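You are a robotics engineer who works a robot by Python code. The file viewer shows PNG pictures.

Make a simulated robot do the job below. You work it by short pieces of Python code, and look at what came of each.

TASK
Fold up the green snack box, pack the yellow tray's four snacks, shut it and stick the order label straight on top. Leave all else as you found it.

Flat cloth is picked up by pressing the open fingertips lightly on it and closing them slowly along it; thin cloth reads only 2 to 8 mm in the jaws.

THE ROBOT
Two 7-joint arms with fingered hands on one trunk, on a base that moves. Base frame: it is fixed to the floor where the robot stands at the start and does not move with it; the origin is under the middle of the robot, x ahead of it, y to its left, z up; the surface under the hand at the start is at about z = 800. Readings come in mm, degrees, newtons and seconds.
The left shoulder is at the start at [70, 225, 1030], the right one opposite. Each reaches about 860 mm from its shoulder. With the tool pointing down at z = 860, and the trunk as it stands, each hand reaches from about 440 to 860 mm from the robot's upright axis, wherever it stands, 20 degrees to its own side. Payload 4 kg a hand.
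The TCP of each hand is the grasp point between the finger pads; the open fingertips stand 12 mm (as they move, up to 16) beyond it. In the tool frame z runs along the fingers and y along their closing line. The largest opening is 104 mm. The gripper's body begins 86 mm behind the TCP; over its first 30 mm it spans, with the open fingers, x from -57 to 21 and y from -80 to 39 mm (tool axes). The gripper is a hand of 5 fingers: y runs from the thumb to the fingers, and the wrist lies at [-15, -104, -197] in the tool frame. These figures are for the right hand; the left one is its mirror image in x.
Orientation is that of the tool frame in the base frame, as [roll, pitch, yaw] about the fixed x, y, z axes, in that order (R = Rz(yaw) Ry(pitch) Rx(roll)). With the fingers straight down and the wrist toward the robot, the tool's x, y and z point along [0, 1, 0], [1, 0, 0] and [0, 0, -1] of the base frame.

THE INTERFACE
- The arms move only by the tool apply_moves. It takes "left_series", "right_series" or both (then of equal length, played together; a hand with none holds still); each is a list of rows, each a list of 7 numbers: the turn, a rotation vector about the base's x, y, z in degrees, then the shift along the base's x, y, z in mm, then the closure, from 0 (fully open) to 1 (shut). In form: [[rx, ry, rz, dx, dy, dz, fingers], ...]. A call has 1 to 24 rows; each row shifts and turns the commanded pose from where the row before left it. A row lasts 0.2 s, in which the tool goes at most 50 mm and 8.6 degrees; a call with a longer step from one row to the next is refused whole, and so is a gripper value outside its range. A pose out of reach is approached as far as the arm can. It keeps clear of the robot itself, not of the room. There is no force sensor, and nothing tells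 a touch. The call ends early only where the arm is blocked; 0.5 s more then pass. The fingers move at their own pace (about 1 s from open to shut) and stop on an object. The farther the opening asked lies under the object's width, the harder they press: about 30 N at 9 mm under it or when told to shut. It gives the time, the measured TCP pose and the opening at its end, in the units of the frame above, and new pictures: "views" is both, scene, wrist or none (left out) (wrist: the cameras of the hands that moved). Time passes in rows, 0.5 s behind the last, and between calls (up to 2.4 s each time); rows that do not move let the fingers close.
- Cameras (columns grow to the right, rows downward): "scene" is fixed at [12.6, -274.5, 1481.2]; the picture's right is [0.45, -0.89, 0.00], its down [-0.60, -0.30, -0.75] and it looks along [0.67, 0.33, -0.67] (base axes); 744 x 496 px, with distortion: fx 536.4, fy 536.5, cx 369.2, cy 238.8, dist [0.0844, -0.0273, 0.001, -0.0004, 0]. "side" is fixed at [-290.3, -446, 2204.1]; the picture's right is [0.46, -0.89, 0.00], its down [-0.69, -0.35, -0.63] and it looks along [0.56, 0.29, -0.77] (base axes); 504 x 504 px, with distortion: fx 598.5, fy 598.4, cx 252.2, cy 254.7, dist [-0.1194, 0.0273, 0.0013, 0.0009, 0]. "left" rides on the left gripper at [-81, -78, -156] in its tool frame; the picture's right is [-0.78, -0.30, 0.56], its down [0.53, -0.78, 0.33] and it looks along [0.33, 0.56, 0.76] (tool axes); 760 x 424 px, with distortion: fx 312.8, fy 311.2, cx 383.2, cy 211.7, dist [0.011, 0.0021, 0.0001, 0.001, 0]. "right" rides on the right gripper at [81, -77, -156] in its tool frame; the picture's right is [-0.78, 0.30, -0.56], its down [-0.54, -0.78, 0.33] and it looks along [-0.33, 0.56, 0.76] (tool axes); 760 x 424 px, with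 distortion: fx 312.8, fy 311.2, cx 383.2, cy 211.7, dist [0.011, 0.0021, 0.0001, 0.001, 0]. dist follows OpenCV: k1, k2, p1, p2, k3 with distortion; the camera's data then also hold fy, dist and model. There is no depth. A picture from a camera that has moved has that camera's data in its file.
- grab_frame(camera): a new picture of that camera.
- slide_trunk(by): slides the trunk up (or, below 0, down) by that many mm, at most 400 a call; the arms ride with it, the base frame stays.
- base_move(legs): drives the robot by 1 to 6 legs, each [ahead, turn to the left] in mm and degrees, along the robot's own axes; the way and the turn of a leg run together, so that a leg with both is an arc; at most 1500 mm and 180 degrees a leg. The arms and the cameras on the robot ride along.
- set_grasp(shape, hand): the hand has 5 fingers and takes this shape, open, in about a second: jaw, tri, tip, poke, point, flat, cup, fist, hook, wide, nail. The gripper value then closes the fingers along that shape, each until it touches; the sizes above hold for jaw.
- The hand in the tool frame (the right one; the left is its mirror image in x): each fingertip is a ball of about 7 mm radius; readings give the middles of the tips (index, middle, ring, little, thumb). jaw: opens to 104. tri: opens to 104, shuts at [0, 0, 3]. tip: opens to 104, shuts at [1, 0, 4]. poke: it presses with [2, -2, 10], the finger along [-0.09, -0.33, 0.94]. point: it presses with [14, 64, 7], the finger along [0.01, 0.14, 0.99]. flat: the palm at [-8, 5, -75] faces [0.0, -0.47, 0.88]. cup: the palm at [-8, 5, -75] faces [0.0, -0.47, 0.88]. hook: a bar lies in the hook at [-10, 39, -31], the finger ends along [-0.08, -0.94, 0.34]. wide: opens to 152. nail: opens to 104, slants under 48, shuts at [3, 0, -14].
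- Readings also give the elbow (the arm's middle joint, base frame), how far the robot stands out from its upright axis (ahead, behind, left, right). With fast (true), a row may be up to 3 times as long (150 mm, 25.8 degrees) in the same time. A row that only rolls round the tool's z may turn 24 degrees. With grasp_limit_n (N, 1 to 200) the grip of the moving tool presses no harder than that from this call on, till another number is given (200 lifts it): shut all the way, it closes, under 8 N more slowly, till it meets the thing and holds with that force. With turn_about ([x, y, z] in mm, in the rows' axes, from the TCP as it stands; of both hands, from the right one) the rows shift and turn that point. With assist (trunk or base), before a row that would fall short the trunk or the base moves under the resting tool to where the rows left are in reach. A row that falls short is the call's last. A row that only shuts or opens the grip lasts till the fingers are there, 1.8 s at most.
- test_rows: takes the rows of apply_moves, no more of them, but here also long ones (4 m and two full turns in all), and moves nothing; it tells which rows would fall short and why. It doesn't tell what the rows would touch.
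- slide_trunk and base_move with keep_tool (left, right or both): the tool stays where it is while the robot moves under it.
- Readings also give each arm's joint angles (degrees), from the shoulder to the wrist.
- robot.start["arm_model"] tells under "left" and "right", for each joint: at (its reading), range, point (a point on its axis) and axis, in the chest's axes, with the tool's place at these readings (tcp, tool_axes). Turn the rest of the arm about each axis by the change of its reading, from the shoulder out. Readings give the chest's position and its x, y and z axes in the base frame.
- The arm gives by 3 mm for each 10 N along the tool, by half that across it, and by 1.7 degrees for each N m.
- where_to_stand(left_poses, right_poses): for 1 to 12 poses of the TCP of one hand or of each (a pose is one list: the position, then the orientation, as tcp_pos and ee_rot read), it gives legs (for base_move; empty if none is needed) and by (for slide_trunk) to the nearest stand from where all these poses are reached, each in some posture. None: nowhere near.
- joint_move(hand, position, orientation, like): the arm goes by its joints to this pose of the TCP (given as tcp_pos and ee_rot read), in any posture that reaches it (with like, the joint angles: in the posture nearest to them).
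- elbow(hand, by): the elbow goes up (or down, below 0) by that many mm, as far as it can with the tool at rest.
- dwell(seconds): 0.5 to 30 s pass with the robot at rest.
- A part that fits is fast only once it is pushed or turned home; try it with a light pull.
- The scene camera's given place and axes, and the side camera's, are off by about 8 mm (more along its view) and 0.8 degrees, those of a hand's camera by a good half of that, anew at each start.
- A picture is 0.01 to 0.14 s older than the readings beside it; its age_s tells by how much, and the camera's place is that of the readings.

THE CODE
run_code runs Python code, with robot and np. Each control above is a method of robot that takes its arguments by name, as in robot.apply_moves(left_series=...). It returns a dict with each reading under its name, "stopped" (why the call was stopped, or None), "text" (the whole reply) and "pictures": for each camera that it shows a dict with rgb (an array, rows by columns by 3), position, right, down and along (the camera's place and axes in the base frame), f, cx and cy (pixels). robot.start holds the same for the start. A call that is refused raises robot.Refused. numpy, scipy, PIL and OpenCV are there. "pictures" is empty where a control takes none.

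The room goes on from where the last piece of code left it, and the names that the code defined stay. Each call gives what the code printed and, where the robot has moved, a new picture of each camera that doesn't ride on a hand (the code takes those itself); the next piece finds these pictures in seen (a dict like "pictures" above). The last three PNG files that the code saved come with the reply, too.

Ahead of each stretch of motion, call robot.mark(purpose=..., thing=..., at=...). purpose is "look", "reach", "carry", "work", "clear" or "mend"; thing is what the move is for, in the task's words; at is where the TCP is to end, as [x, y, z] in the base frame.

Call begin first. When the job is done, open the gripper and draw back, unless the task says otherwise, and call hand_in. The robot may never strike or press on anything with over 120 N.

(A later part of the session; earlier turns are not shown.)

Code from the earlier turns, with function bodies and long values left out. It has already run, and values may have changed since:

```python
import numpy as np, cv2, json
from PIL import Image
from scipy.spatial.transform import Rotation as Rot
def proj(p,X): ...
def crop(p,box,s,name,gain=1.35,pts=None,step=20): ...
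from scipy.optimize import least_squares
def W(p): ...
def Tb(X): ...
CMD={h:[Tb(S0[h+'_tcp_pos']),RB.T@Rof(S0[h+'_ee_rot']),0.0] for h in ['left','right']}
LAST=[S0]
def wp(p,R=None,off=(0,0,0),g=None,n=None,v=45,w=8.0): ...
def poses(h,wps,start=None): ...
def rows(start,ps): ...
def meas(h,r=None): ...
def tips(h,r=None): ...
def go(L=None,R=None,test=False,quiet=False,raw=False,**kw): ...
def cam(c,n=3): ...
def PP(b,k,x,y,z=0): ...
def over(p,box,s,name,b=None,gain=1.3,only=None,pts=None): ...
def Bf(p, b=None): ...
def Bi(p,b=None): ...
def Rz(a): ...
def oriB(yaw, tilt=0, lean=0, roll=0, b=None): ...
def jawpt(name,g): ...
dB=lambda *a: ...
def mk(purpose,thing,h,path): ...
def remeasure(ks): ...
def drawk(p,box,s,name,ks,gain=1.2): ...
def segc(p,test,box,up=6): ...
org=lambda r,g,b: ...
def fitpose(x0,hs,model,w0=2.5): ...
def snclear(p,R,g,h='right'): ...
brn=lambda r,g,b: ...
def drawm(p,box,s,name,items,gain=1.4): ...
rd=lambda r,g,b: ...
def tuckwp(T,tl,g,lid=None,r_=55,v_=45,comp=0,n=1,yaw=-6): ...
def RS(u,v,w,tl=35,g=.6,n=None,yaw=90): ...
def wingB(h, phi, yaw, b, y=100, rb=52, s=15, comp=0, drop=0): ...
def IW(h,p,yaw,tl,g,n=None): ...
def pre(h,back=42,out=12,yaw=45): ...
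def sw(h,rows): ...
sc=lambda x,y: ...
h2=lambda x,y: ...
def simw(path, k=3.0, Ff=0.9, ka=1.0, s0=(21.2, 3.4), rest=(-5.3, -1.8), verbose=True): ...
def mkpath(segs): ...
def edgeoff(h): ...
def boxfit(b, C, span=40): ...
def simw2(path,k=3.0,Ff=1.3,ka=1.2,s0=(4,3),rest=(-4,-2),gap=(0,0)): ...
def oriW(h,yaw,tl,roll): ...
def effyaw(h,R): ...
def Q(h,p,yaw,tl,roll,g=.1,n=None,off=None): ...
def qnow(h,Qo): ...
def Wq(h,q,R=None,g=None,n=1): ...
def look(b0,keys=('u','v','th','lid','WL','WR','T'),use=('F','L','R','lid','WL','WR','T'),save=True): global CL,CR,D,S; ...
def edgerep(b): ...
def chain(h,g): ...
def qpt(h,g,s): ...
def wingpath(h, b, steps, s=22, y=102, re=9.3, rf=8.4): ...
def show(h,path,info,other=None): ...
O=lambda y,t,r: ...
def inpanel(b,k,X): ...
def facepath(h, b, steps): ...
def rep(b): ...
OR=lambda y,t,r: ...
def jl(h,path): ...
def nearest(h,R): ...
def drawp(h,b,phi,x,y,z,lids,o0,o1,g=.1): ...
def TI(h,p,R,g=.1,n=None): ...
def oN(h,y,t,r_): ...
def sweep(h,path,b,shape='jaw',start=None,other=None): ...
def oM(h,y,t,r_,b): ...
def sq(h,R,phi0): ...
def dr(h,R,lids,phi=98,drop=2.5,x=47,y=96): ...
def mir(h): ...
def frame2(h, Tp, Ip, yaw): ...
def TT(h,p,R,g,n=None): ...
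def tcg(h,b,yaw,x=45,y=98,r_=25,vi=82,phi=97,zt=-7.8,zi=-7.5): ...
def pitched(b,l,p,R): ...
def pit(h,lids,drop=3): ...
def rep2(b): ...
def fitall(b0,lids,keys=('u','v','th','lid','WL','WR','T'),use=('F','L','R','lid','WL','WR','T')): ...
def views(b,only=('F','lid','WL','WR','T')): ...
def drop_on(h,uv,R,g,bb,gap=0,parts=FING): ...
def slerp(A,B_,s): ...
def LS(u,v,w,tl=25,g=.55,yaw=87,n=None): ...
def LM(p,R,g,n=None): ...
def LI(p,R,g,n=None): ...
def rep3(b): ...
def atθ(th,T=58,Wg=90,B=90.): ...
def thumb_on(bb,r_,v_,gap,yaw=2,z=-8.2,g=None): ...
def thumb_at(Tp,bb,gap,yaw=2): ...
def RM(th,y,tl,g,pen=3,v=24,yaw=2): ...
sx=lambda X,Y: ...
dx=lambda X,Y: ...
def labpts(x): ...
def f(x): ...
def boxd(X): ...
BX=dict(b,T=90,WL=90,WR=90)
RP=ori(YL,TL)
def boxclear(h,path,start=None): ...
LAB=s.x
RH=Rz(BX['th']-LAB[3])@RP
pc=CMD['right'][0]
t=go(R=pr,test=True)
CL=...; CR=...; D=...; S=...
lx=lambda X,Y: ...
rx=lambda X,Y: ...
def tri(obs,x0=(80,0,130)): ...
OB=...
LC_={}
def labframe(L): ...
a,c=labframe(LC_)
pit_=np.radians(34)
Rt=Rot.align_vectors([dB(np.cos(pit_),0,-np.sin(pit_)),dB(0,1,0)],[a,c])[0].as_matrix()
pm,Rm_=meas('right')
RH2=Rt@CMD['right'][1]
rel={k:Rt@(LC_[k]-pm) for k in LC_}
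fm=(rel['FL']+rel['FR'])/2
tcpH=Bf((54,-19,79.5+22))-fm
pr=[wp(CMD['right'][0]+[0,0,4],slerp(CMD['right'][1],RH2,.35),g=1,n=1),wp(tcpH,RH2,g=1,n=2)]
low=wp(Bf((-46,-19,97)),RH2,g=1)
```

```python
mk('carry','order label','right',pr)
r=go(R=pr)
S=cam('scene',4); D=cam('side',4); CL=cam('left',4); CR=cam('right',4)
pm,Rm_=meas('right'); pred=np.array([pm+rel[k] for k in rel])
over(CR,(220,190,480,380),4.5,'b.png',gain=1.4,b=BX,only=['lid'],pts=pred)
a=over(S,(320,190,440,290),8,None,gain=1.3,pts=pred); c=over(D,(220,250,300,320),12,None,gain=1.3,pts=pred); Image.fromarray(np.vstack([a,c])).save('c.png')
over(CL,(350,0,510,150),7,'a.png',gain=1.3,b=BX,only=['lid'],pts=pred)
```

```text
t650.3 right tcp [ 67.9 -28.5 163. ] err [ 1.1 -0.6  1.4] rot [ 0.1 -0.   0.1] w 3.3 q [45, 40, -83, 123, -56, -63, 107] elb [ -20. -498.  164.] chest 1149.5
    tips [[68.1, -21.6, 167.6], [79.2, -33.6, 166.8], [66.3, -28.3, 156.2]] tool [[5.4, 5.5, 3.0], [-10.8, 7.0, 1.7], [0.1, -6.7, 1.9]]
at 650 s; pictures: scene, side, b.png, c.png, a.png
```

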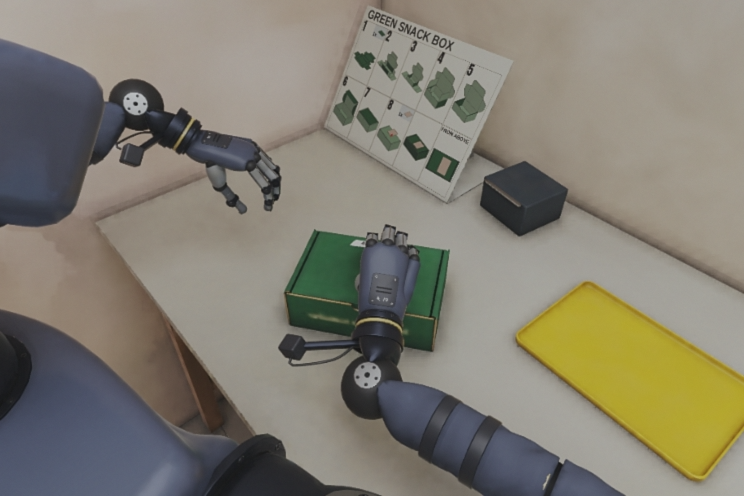

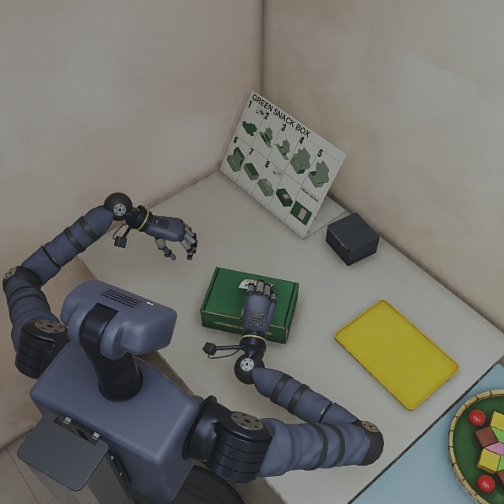

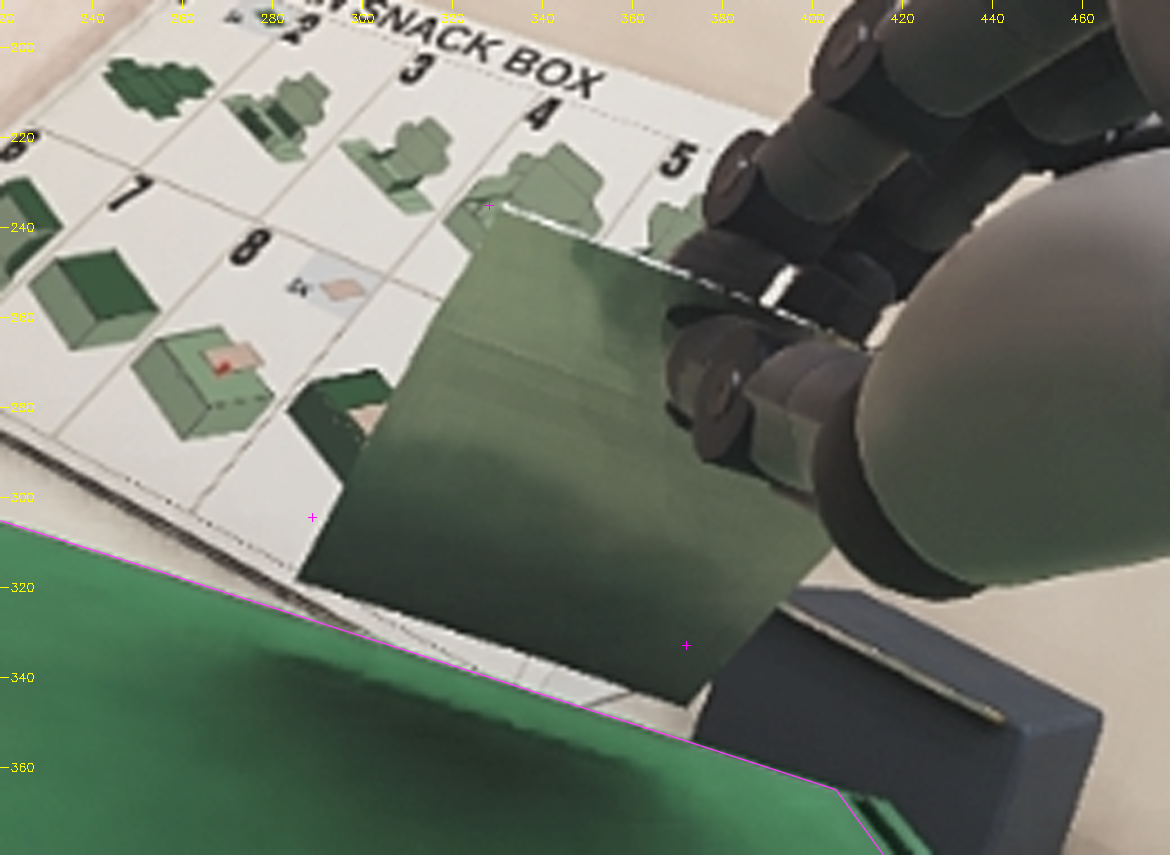

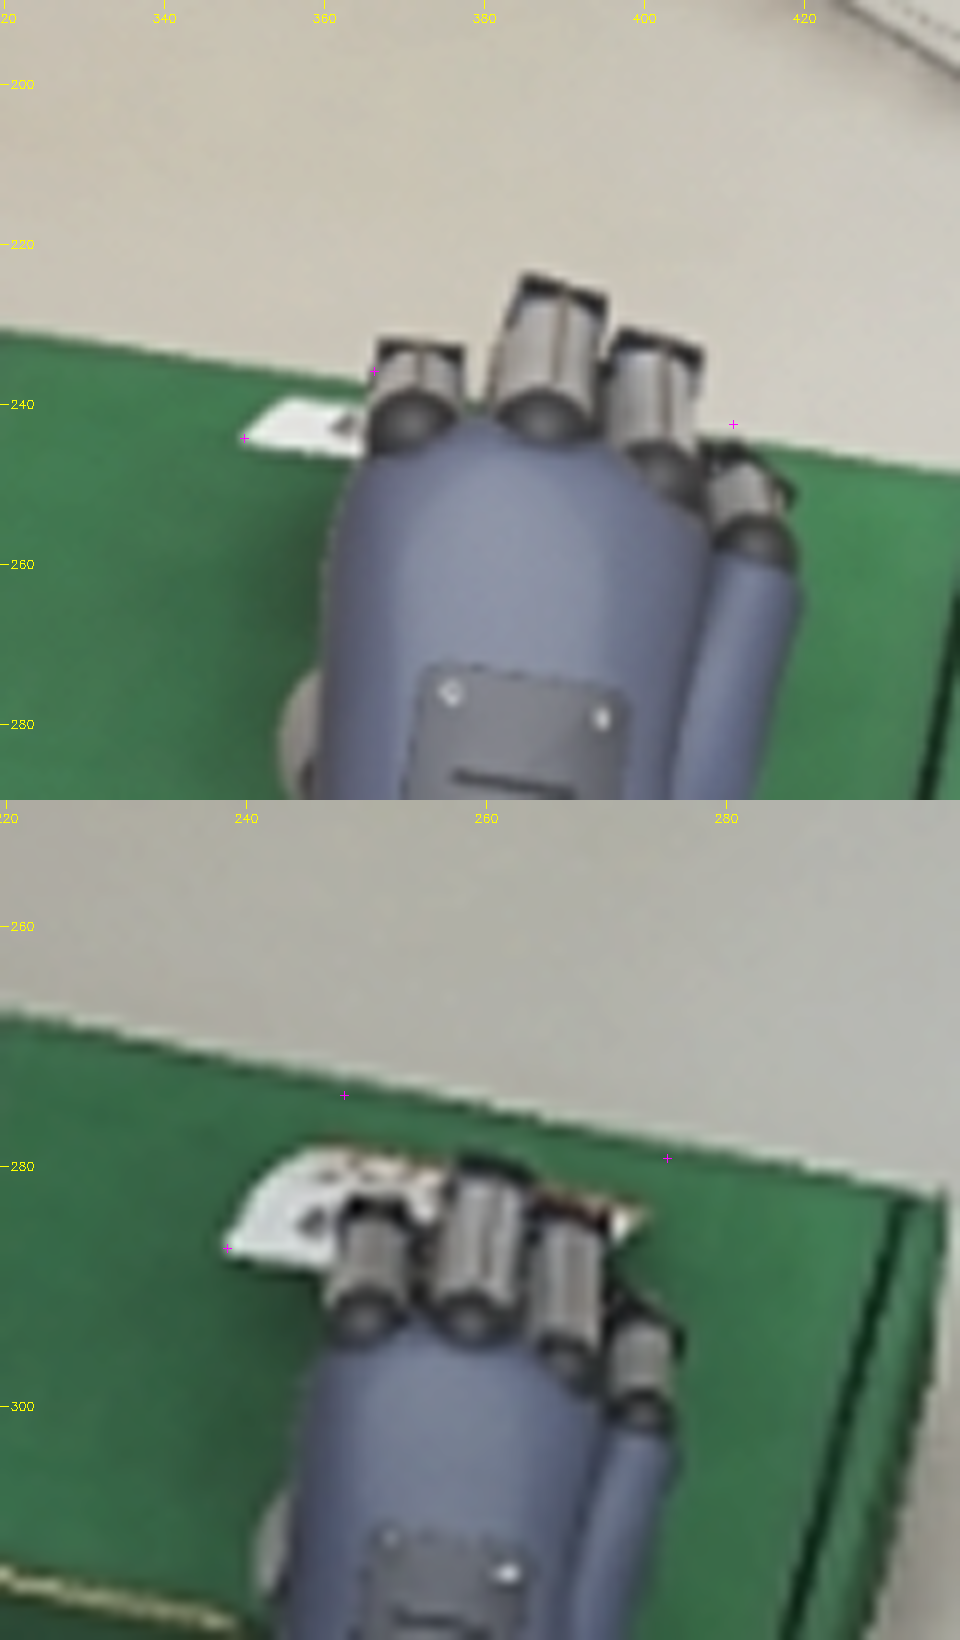

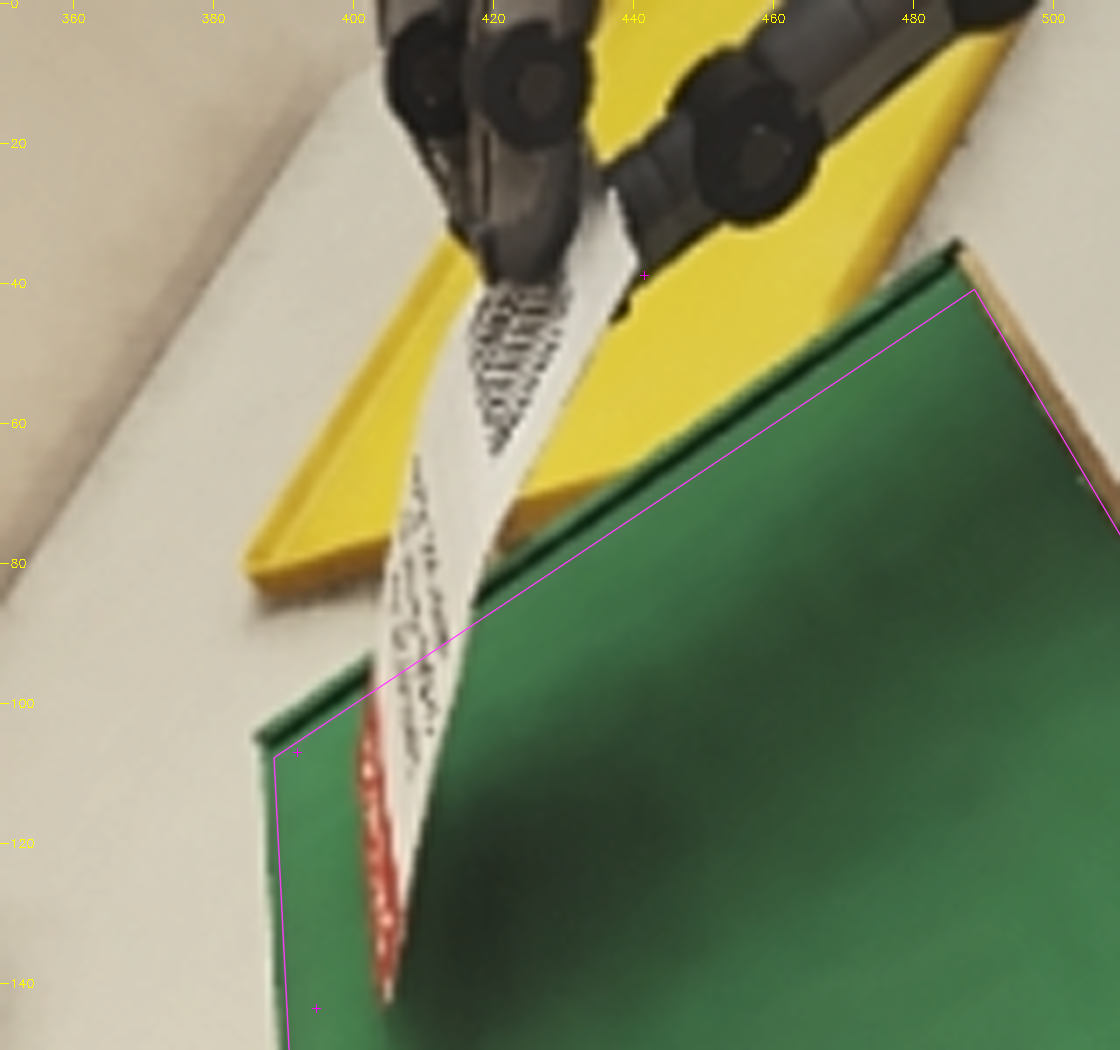

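```python
S=cam('scene'); D=cam('side'); CL=cam('left'); CR=cam('right')
for nm,a,b in [('FL',(285.7,318),(404.6,142.5)),('FR',(372.5,346),(400.5,107)),('NL',(330,234.5),(441,37.5))]:
    x,e=tri([(CR,np.array(a)),(CL,np.array(b))]); print(nm,Bi(x).round(1),e)
print(Bi(meas('right')[0]).round(1), Bi(tips('right')).round(1) )
print(Bi(tips('left')).round(1))
Image.fromarray(np.vstack([crop(CL,(0,0,760,424),1.5,None,gain=1.2,step=40),crop(CR,(0,0,760,424),1.5,None,gain=1.2,step=40)])).save('a.png')
Image.fromarray(crop(S,(0,0,744,496),1.6,None,gain=1.2,step=40)).save('b.png')
Image.fromarray(crop(D,(0,0,504,504),2,None,gain=1.2,step=40)).save('c.png')
```

```text
FL [45.5 16.2 95. ] 0.9
FR [ 47.  -60.1  94.7] 0.3
NL [-39.3  18.1 166.8] 0.2
[-32.6 -17.8 163. ] [[-28.3 -12.4 167.6]
 [-26.5 -28.6 166.8]
 [-25.7 -44.6 164.8]
 [-35.5 -61.4 163.9]
 [-33.8 -16.8 156.2]]
[[ 33.8 178.6 152.1]
 [ 51.1 183.1 151.8]
 [ 67.3 186.3 155.6]
 [ 82.  188.8 167.9]
 [ 32.8 224.3 141. ]]
at 650 s; pictures: a.png, b.png, c.png
```

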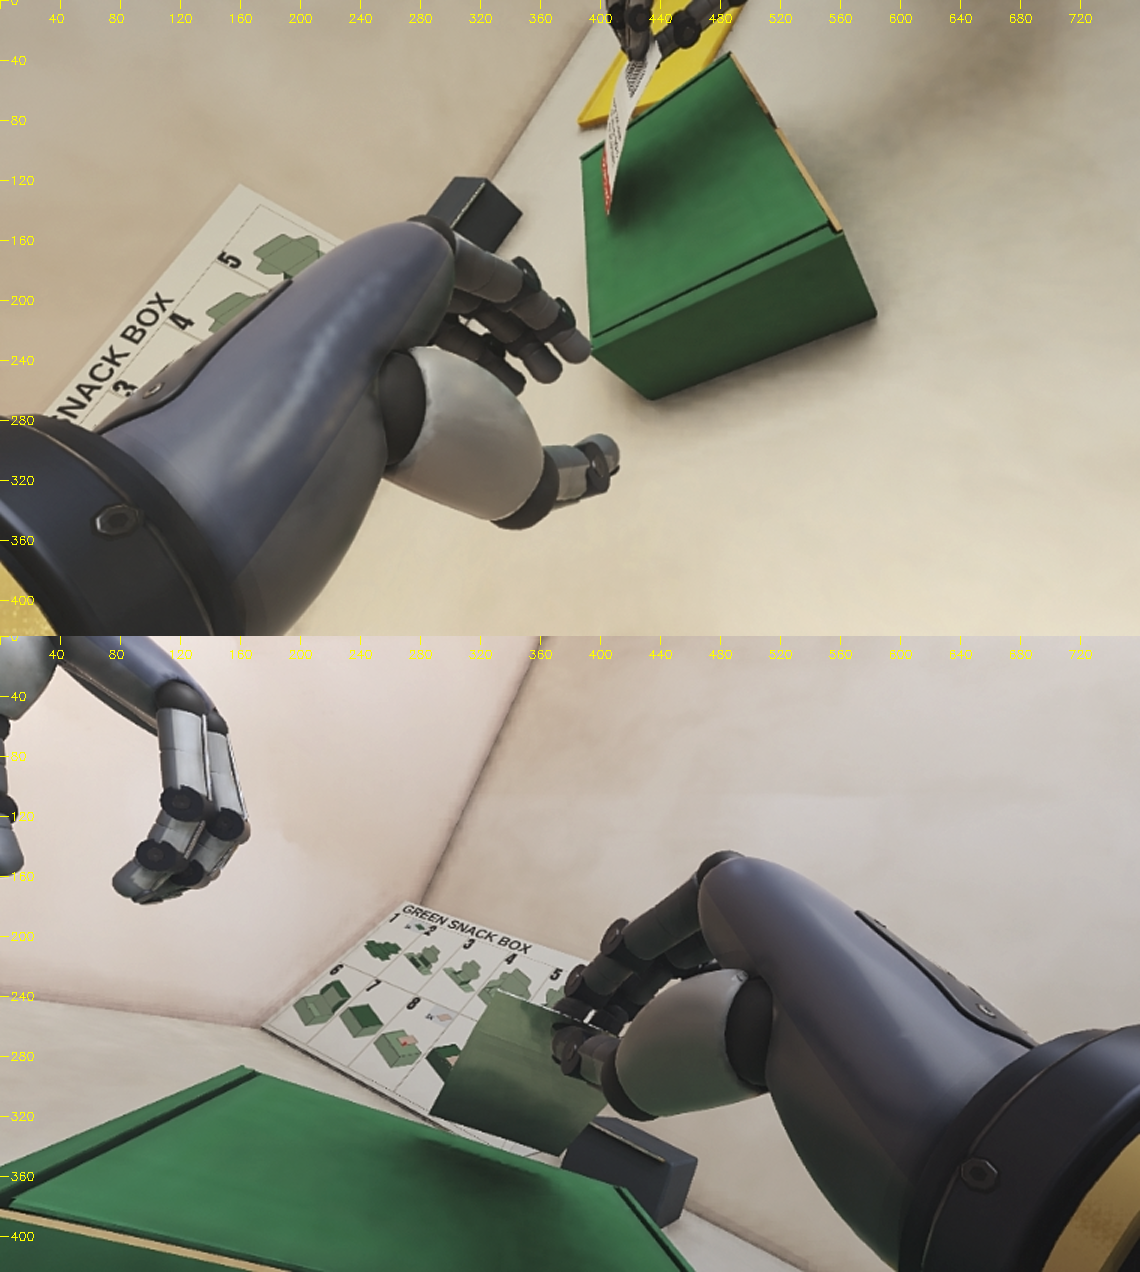

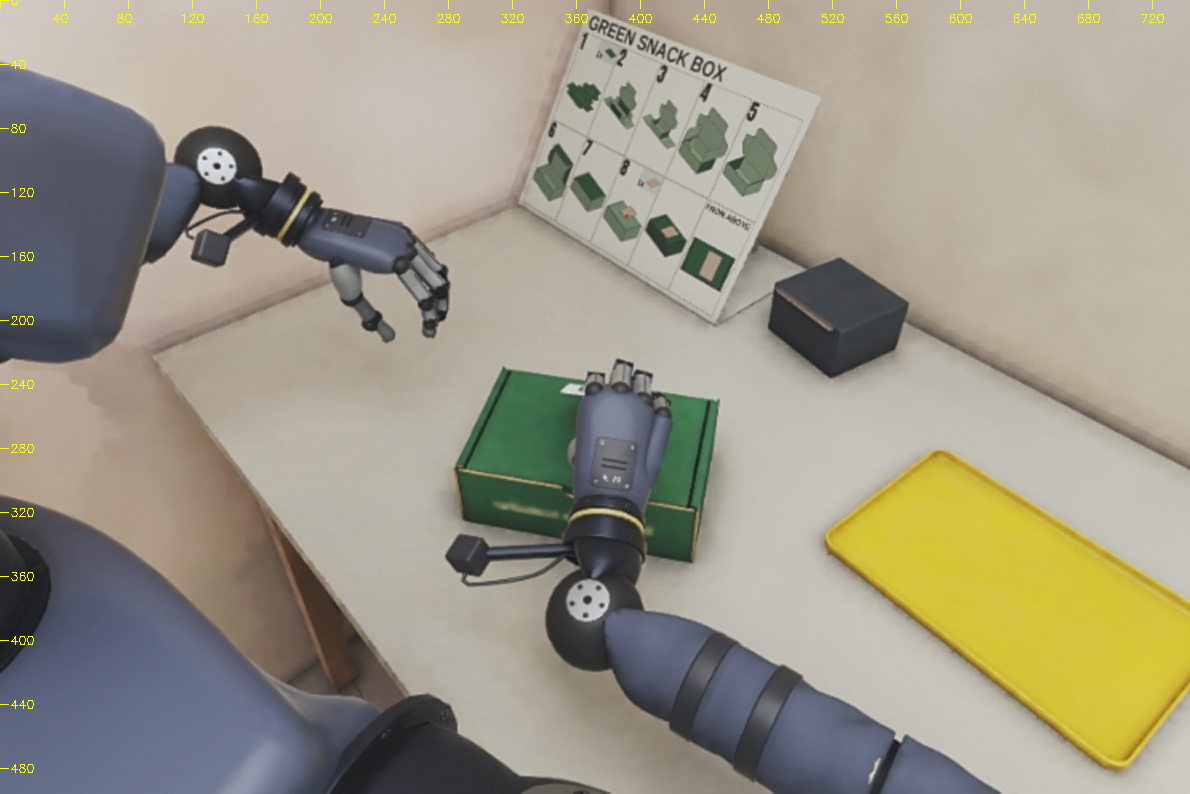

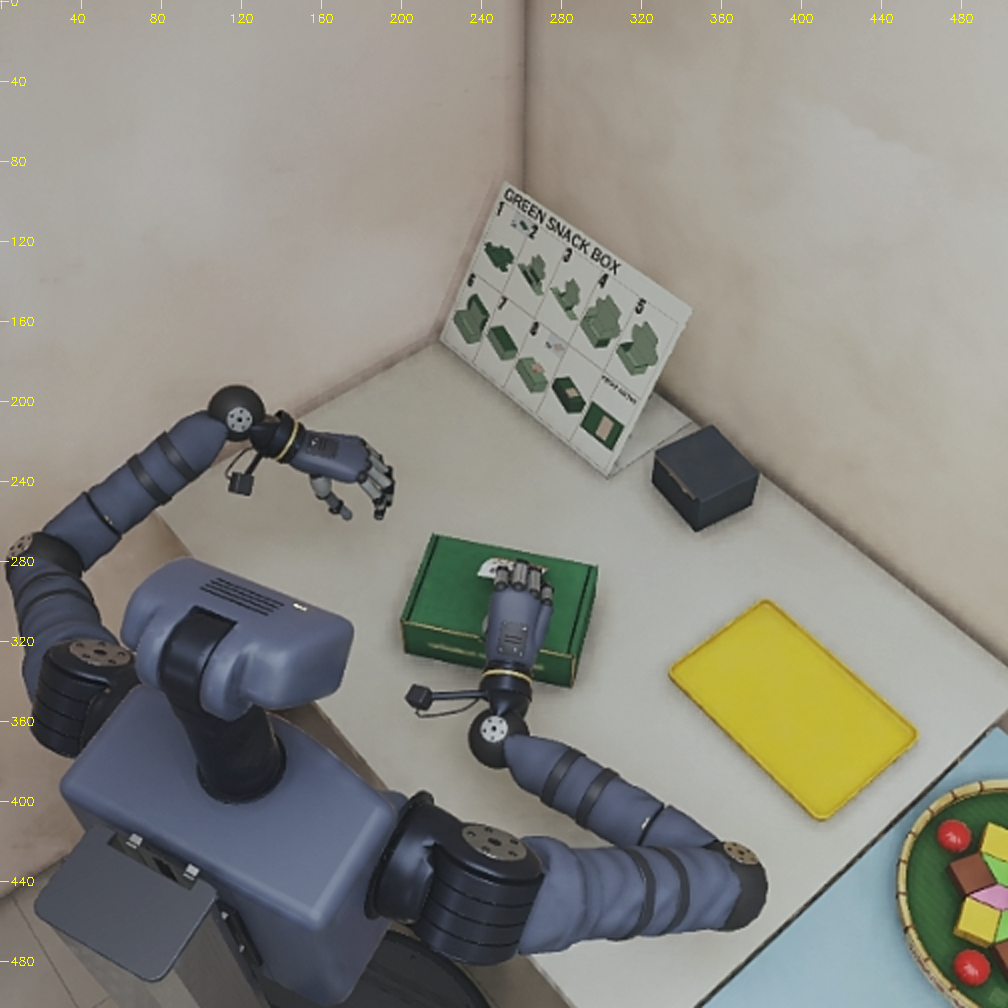

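```python
Image.fromarray(np.hstack([crop(CR,(270,220,420,360),5,None,gain=2.0,step=20),crop(CL,(380,20,470,160),5,None,gain=1.2,step=20)])).save('a.png')
print(LAST[0]['left_joint angles'],LAST[0]['right_joint angles'])
am=robot.start['arm_model']['left']
print([j['range'] for j in am['joints']] if 'joints' in am else am.keys())
```

```text
[48.1, 52.7, -37.0, 98.1, 98.3, -67.7, -38.4] [45.0, 40.0, -83.2, 123.0, -55.6, -62.9, 107.2]
dict_keys(['at', 'range', 'point', 'axis', 'slides', 'tcp', 'tool_axes'])
at 650 s; pictures: a.png
```

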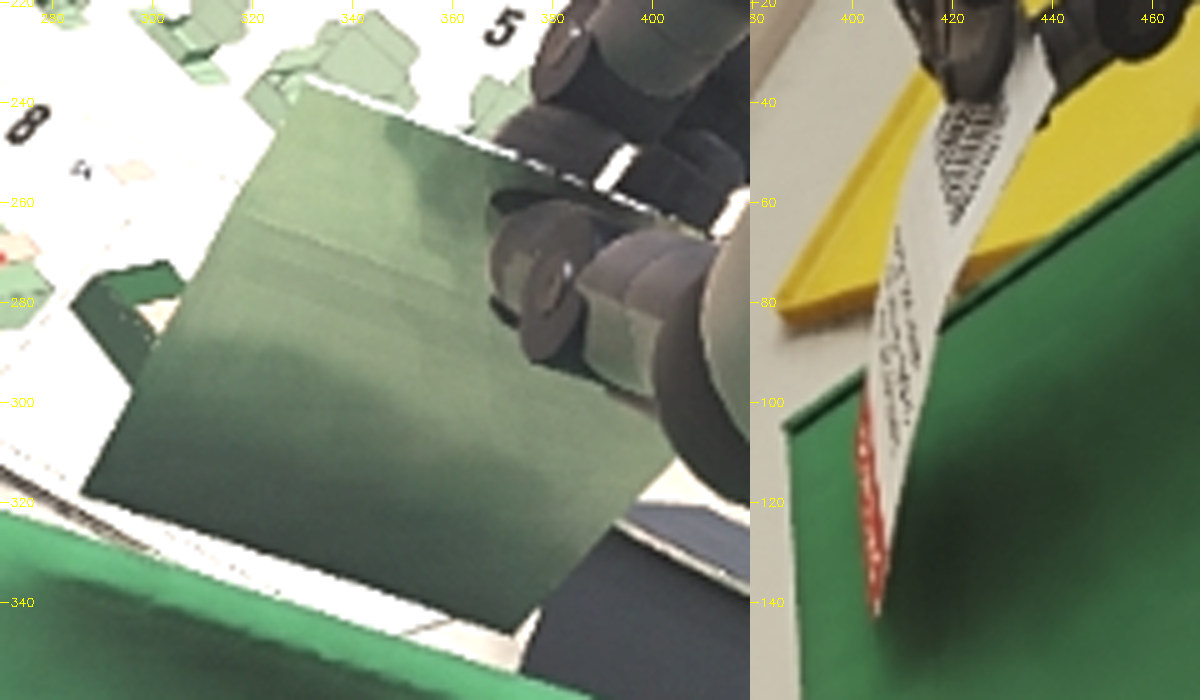

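```python
print(robot.start['arm_model']['left']['range'])
gL=0.7
for yaw,tilt in [(-90,0),(-80,0),(-85,-3),(-75,0)]:
    Rl=oriB(yaw,tilt)
    pth=[LM((34,20,125),Rl,gL),LM((34,-28,110),Rl,gL),LM((34,-28,85),Rl,gL)]
    print(yaw,tilt); jl('left',pth); go(L=pth,test=True)
    p,R_,g=poses('left',pth)[-1]
    print({k:Bi(p+R_@(jawpt(k,g)*mir('left'))).round(1).tolist() for k in 'IMRT'})
pR=[wp(Bf((-25,-15.5,147.5))),wp(Bf((-33,-15.5,133))),wp(Bf((-42,-15.5,118)))]
boxclear('right',pR); jl('right',pR); go(R=pR,test=True)
```

```text
[[-66.0, 170.0], [-23.0, 147.0], [-147.0, 147.0], [2.0, 144.0], [-164.0, 164.0], [-115.0, 115.0], [-172.0, 172.0]]
-90 0
left [ 53  46 -42  96  92 -70 -35] 0.0 0.0
left [ 57  40 -47  94  88 -73 -32] 0.0 0.0
left [ 61  33 -51  91  85 -75 -30] 0.0 0.0
left [ 65  26 -55  86  82 -77 -29] 0.0 0.0
left [ 65  23 -56  83  80 -76 -28] 0.0 0.0
left [ 65  19 -57  80  79 -75 -28] 0.0 0.0
left [ 63  19 -58  79  78 -73 -29] 0.0 0.0
7 rows; every row is in reach
left fingertips at the last pose, as now bent (base frame): [[575.0, -25.0, 887.0], [592.0, -20.0, 887.0], [608.0, -17.0, 891.0], [623.0, -17.0, 903.0], [571.0, 22.0, 888.0]]
{'I': [17.0, -28.0, 85.3], 'M': [34.0, -28.0, 85.0], 'R': [50.3, -29.0, 89.0], 'T': [23.0, 18.0, 86.3]}
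-80 0
left [ 53  47 -42  98  91 -69 -31] 0.0 0.0
left [ 57  41 -47  97  85 -71 -25] 0.0 0.0
left [ 60  35 -51  95  80 -73 -19] 0.0 0.0
left [ 64  28 -55  91  75 -75 -15] 0.0 0.0
left [ 64  24 -57  89  74 -74 -15] 0.0 0.0
left [ 64  21 -58  85  72 -72 -14] 0.0 0.0
left [ 62  21 -59  85  71 -70 -15] 0.0 0.0
7 rows; every row is in reach
left fingertips at the last pose, as now bent (base frame): [[576.0, -27.0, 887.0], [591.0, -20.0, 887.0], [607.0, -14.0, 891.0], [622.0, -12.0, 903.0], [564.0, 17.0, 888.0]]
{'I': [17.3, -31.0, 85.3], 'M': [34.0, -28.0, 85.0], 'R': [50.2, -26.2, 89.0], 'T': [15.2, 15.4, 86.3]}
-85 -3
left [ 54  46 -43  97  91 -70 -32] 0.0 0.0
left [ 58  40 -48  95  86 -73 -27] 0.0 0.0
left [ 62  33 -52  92  81 -76 -24] 0.0 0.0
left [ 66  26 -56  87  78 -78 -21] 0.0 0.0
left [ 66  22 -57  84  76 -77 -20] 0.0 0.0
left [ 66  19 -59  81  75 -76 -20] 0.0 0.0
left [ 64  19 -60  81  74 -73 -21] 0.0 0.0
7 rows; every row is in reach
left fingertips at the last pose, as now bent (base frame): [[576.0, -26.0, 887.0], [592.0, -20.0, 887.0], [608.0, -16.0, 891.0], [623.0, -15.0, 903.0], [567.0, 20.0, 890.0]]
{'I': [17.1, -29.5, 85.3], 'M': [34.0, -28.0, 85.0], 'R': [50.3, -27.8, 88.9], 'T': [19.0, 16.8, 88.7]}
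-75 0
left [ 53  47 -43  99  90 -68 -29] 0.0 0.0
left [ 57  42 -47  99  83 -70 -21] 0.0 0.0
left [ 60  35 -52  97  77 -72 -14] 0.0 0.0
left [ 63  28 -56  94  72 -74  -8] 0.0 0.0
left [ 64  25 -57  91  70 -73  -8] 0.0 0.0
left [ 64  21 -59  88  68 -72  -7] 0.0 0.0
left [ 62  21 -59  87  67 -69  -8] 0.0 0.0
7 rows; every row is in reach
left fingertips at the last pose, as now bent (base frame): [[577.0, -29.0, 887.0], [591.0, -20.0, 887.0], [607.0, -13.0, 891.0], [621.0, -9.0, 903.0], [561.0, 15.0, 888.0]]
{'I': [17.6, -32.4, 85.3], 'M': [34.0, -28.0, 85.0], 'R': [50.0, -24.7, 89.0], 'T': [11.5, 13.6, 86.3]}
[ 73. -22. 148.] 1.0 box thenar 38 table 83 other 166
[ 66. -27. 133.] 1.0 box thenar 25 table 69 other 170
[ 59. -32. 118.] 1.0 box thumb 10 table 54 other 177
right [ 44  38 -84 119 -57 -62 109] 0.0 0.0
right [ 43  39 -85 119 -60 -63 111] 0.0 0.0
right [ 41  39 -86 118 -63 -63 113] 0.0 0.0
3 rows; every row is in reach
right fingertips at the last pose, as now bent (base frame): [[520.0, -20.0, 924.0], [526.0, -36.0, 923.0], [530.0, -51.0, 922.0], [524.0, -70.0, 921.0], [516.0, -26.0, 913.0]]
at 650 s; pictures: scene, side
```

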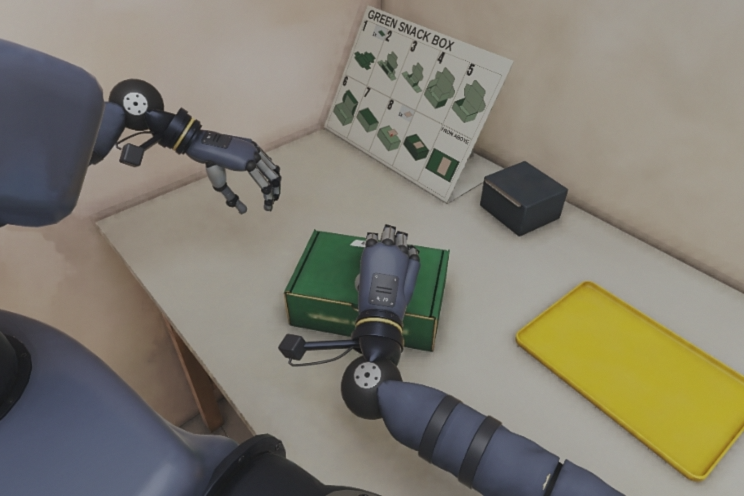

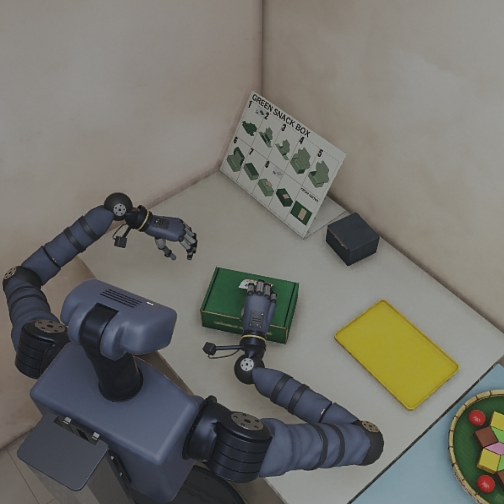

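```python
RLp=oriB(-85,0); gL=0.7
pR=[wp(Bf((-26.5,-15.3,154)),n=1),wp(Bf((-25,-15.3,147)),n=1),wp(Bf((-29.5,-15.3,140)),n=1),wp(Bf((-34,-15.3,132.5)),n=1),wp(Bf((-38.5,-15.3,124)),n=1),wp(Bf((-42,-15.3,117)),n=1)]
pL=[LM((46,45,122),RLp,gL,n=6)]
go(L=pL,R=pR,test=True)
mk('carry','order label','right',pR)
r=go(L=pL,R=pR)
S=cam('scene'); D=cam('side'); CL=cam('left'); CR=cam('right')
print(Bi(meas('right')[0]).round(1)); print(Bi(tips('left')).round(1))
Image.fromarray(np.vstack([crop(CL,(0,0,760,424),1.5,None,gain=1.2,step=40),crop(CR,(0,0,760,424),1.5,None,gain=1.4,step=40)])).save('a.png')
Image.fromarray(np.hstack([crop(S,(270,160,470,360),3.5,None,gain=1.2),crop(D,(180,230,320,370),5,None,gain=1.3)])).save('b.png')
```

```text
6 rows; every row is in reach
left fingertips at the last pose, as now bent (base frame): [[571.0, 48.0, 924.0], [587.0, 54.0, 924.0], [604.0, 58.0, 928.0], [618.0, 60.0, 940.0], [563.0, 94.0, 925.0]]
right fingertips at the last pose, as now bent (base frame): [[520.0, -20.0, 923.0], [526.0, -36.0, 922.0], [530.0, -51.0, 921.0], [524.0, -70.0, 920.0], [516.0, -26.0, 912.0]]
t652.7 left tcp [ 71.2  78.5 125.1] err [-0.   0.1 -0.9] rot [ 0.1 -0.2 -0. ] w 30.3 q [62, 30, -53, 89, 80, -76, -25] elb [-262.  264.  224.] chest 1149.4
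    tips [[81.9, 56.3, 121.0], [94.3, 69.1, 121.2], [56.3, 95.8, 121.4]] tool [[-6.6, 23.8, 4.1], [11.2, 22.3, 4.0], [0.1, -22.8, 3.7]]
t652.7 right tcp [ 61.3 -32.8 116.7] err [ 2.5 -0.9 -0.3] rot [-0.   0.1  0.2] w 2.7 q [41, 40, -86, 118, -64, -63, 113] elb [ -34. -504.  148.] chest 1149.4
    tips [[61.5, -26.0, 121.3], [72.6, -37.3, 119.5], [59.7, -32.7, 109.9]] tool [[5.4, 5.5, 3.0], [-10.5, 6.2, 2.6], [0.1, -6.7, 1.9]]
[-40.5 -17.5 116.7]
[[ 28.6  42.4 121. ]
 [ 46.2  45.5 121.2]
 [ 62.7  46.4 125. ]
 [ 77.8  44.7 137. ]
 [ 31.2  89.4 121.4]]
at 653 s; pictures: scene, side, a.png, b.png
```

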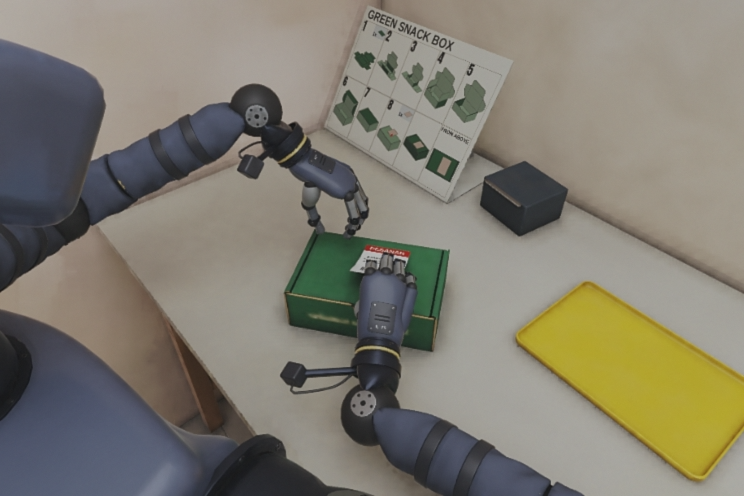

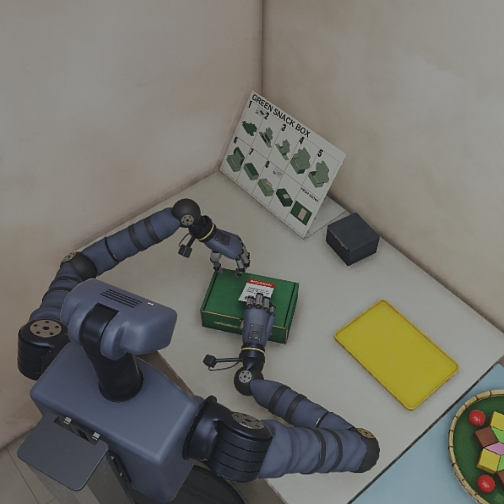

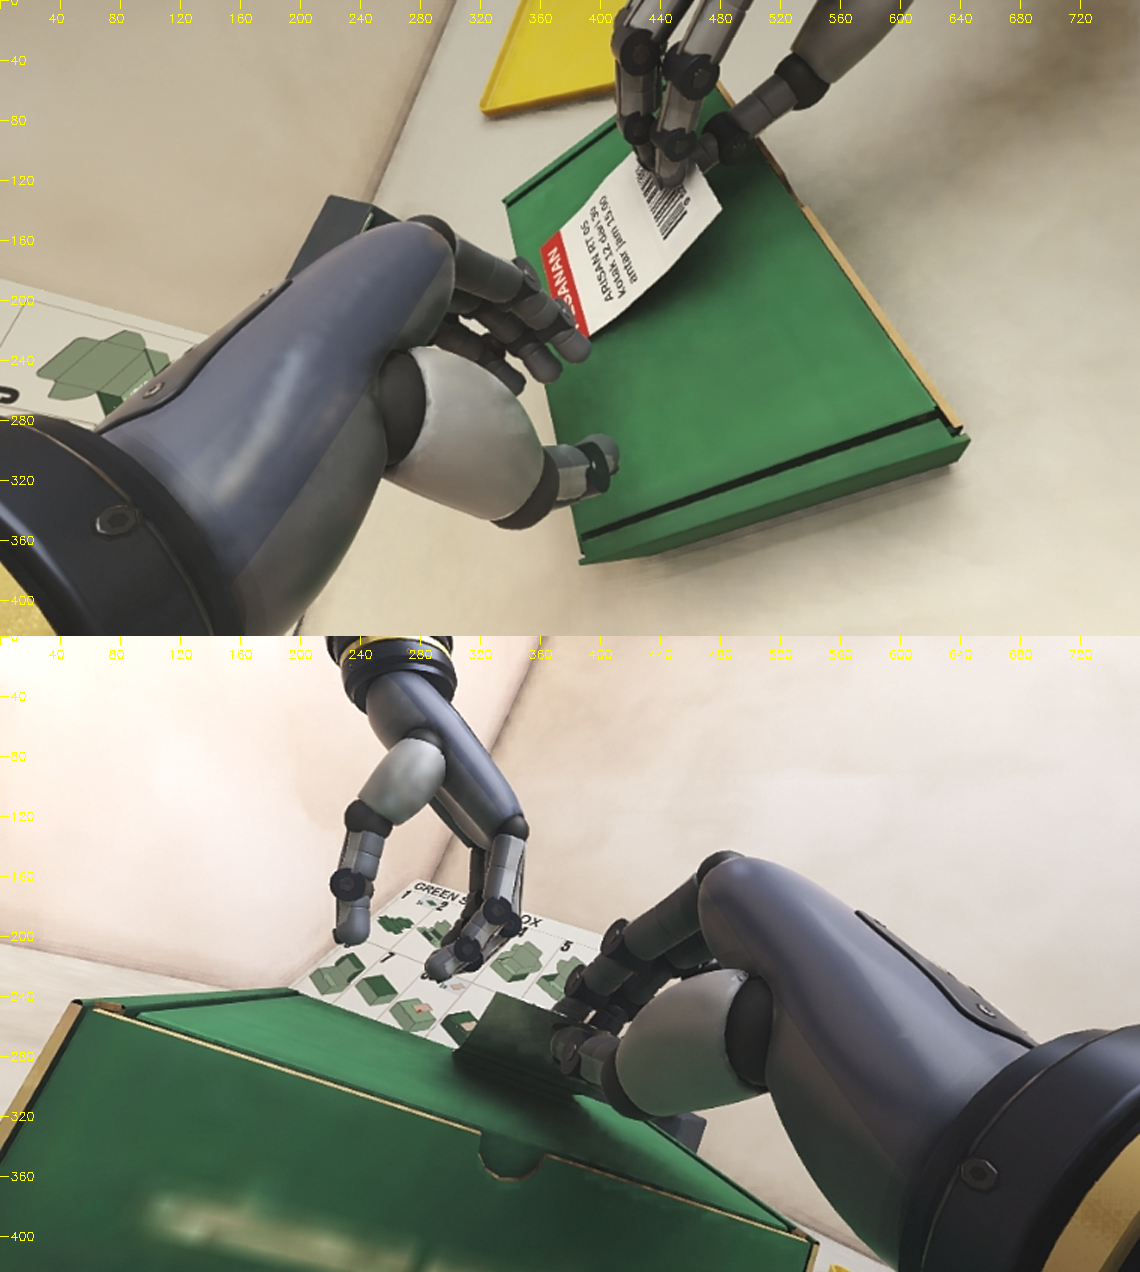

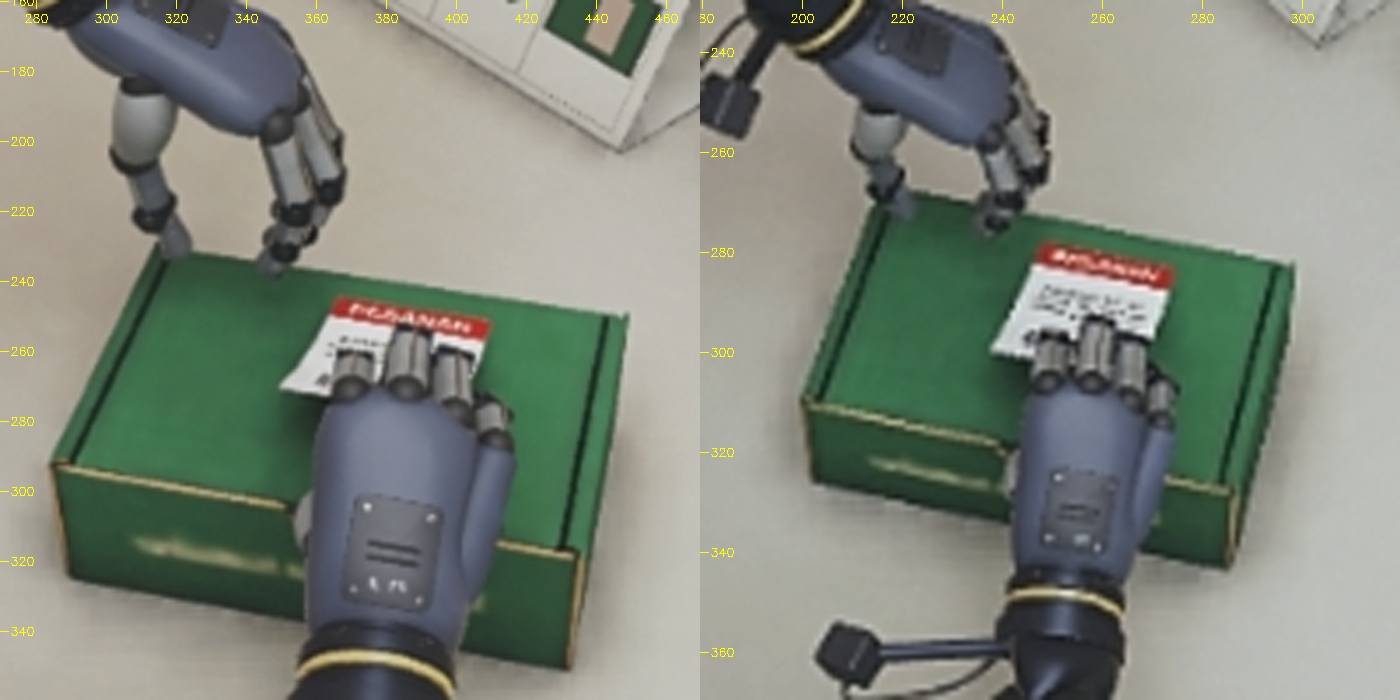

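```python
def rect(p,w=80,s=4,gain=1.2,ur=(-90,90),vr=(130,-130),grid=True):
    us=np.arange(ur[1],ur[0],-1/s); vs=np.arange(vr[0],vr[1],-1/s)
    U,V=np.meshgrid(us,vs,indexing='ij'); P=np.stack([U,V,np.full_like(U,w)],-1).reshape(-1,3)
    Pt=P@Rz(BX['th']).T+[BX['u'],BX['v'],0]
    uv=proj(p,W(Pt)).reshape(U.shape+(2,)).astype(np.float32)
    im=cv2.remap(np.clip(p['rgb']*gain,0,255).astype(np.uint8),uv[...,0],uv[...,1],cv2.INTER_CUBIC)
    if grid:
        for u in range(-80,81,20):
            Y=int((ur[1]-u)*s); cv2.line(im,(0,Y),(10,Y),(255,255,0),1); cv2.putText(im,str(u),(12,Y+4),0,0.4,(255,255,0),1)
        for v in range(-120,121,20):
            X=int((vr[0]-v)*s); cv2.line(im,(X,0),(X,10),(255,255,0),1); cv2.putText(im,str(v),(X-10,22),0,0.4,(255,255,0),1)
    return im
ims=[rect(c,s=3) for c in (S,D,CL)]
def tgt(im,s=3):
    cv2.rectangle(im,(int((130-18.5)*s),int((90-55)*s)),(int((130+57.5)*s),int((90+59.7)*s)),(255,0,255),1); return im
Image.fromarray(np.vstack([np.hstack([tgt(ims[0]),tgt(ims[1])]),np.hstack([tgt(ims[2]),np.zeros_like(ims[2])])])).save('a.png')
```

```text
at 653 s; pictures: a.png
```

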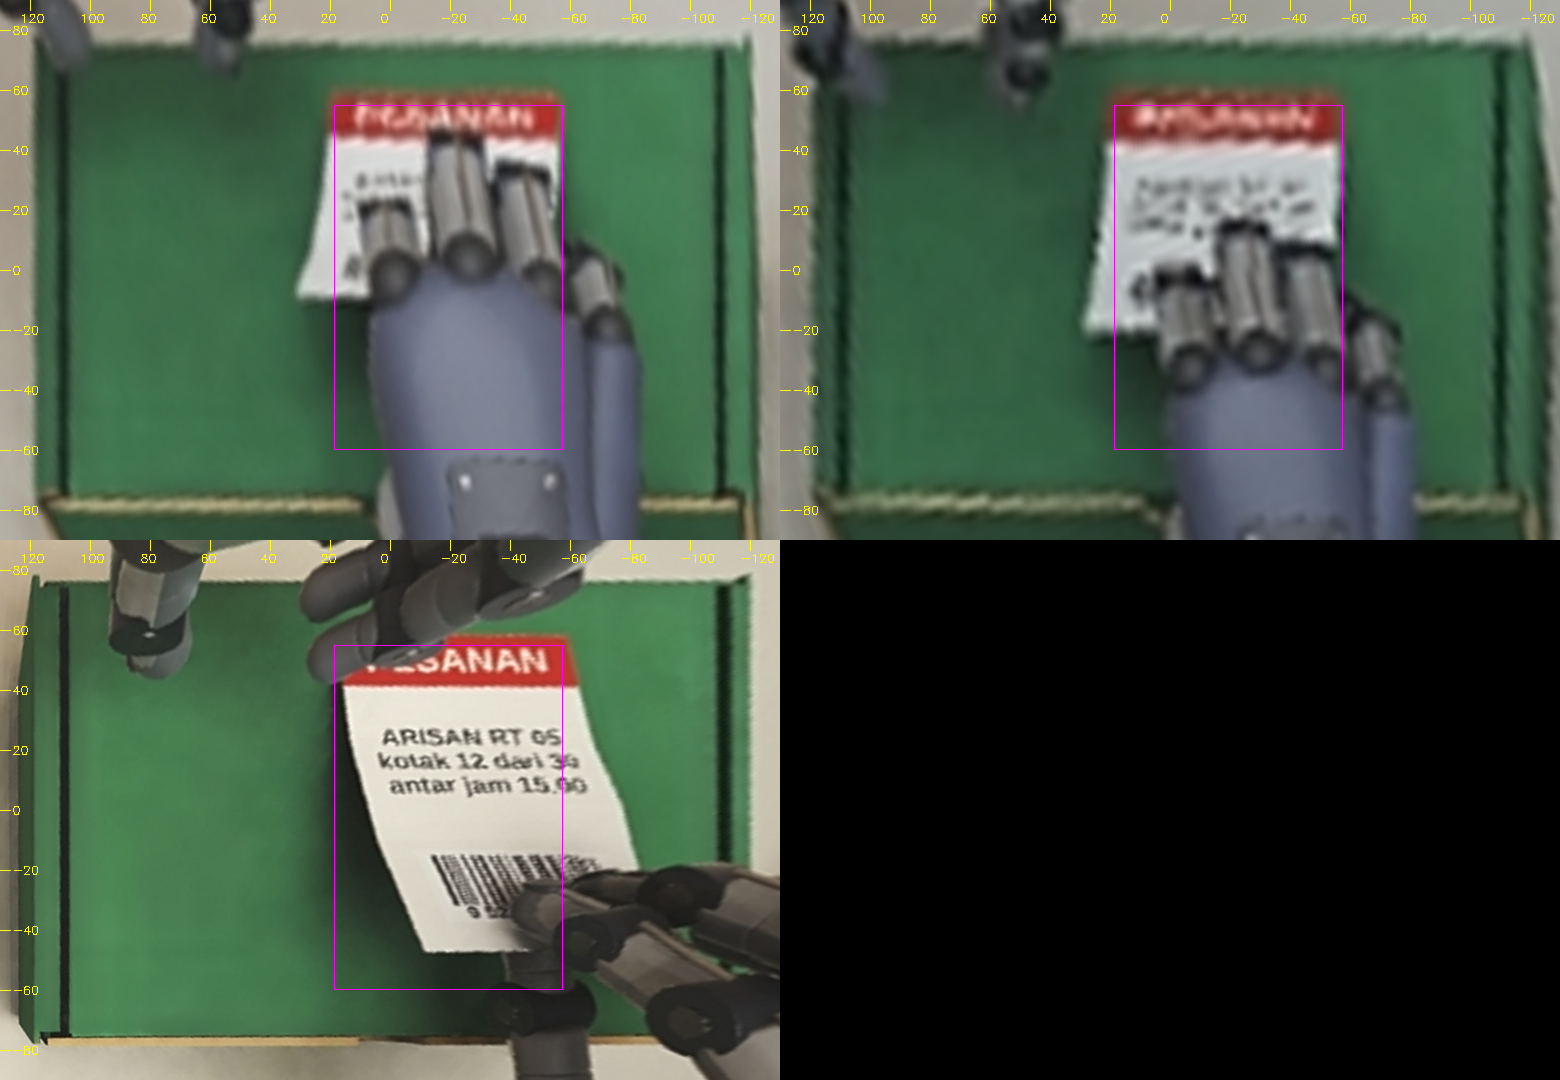

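```python
gL=0.8
pL=[LM((47,4,114),RLp,0.75,n=1),LM((48,-28,105),RLp,gL,n=1),LM((48,-36,97),RLp,gL,n=1),LM((48,-36,91),RLp,gL,n=1),LM((48,-36,87),RLp,gL,n=1),LM((48,-36,84),RLp,gL,n=1),LM((48,-36,84),RLp,gL,n=1)]
pR=[wp(Bf((-42,-15.3,117)),n=3),wp(Bf((-41.3,-15.3,115)),n=3)]
go(L=pL,R=pR,test=True)
mk('work','order label','left',pL)
r=go(L=pL,R=pR)
S=cam('scene'); D=cam('side'); CL=cam('left'); CR=cam('right')
print(Bi(meas('right')[0]).round(1)); print(Bi(tips('left')).round(1))
Image.fromarray(np.vstack([crop(CL,(0,0,760,424),1.5,None,gain=1.2,step=40),crop(CR,(0,0,760,424),1.5,None,gain=1.4,step=40)])).save('a.png')
ims=[tgt(rect(c,s=3)) for c in (S,D,CL)]
Image.fromarray(np.vstack([np.hstack(ims[:2]),np.hstack([ims[2],np.zeros_like(ims[2])])])).save('b.png')
```

```text
7 rows; every row is in reach
left fingertips at the last pose, as now bent (base frame): [[593.0, -36.0, 886.0], [609.0, -30.0, 886.0], [625.0, -25.0, 890.0], [639.0, -24.0, 902.0], [584.0, 10.0, 887.0]]
right fingertips at the last pose, as now bent (base frame): [[520.0, -19.0, 920.0], [526.0, -35.0, 919.0], [530.0, -51.0, 918.0], [524.0, -70.0, 918.0], [517.0, -25.0, 910.0]]
t655.3 left tcp [124.7   8.1  91.8] err [ 0.8 -2.1  3.8] rot [-0.1 -0.2 -0. ] w 20.3 q [63, 17, -57, 77, 73, -71, -25] elb [-216.  210.  214.] chest 1149.4
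    tips [[128.7, -5.9, 88.6], [142.4, 3.6, 88.8], [115.5, 16.6, 91.0]] tool [[-6.2, 13.1, 3.2], [10.4, 15.0, 3.1], [-1.4, -12.5, 0.8]]
t655.3 right tcp [ 60.4 -32.7 115. ] err [ 1.1 -1.1  0. ] rot [-0.  -0.1  0.2] w 1.4 q [41, 39, -86, 118, -64, -63, 113] elb [ -32. -497.  146.] chest 1149.4
    tips [[59.6, -25.0, 118.2], [71.2, -38.4, 116.1], [59.0, -31.7, 107.5]] tool [[6.5, 4.0, 3.5], [-11.3, 4.2, 2.1], [0.4, -7.1, 2.8]]
[-41.1 -16.8 115. ]
[[ 29.9 -35.4  88.6]
 [ 46.6 -35.8  88.8]
 [ 64.9 -36.8  92.4]
 [ 78.6 -37.7 104. ]
 [ 32.4  -9.4  91. ]]
at 655 s; pictures: scene, side, a.png, b.png
```

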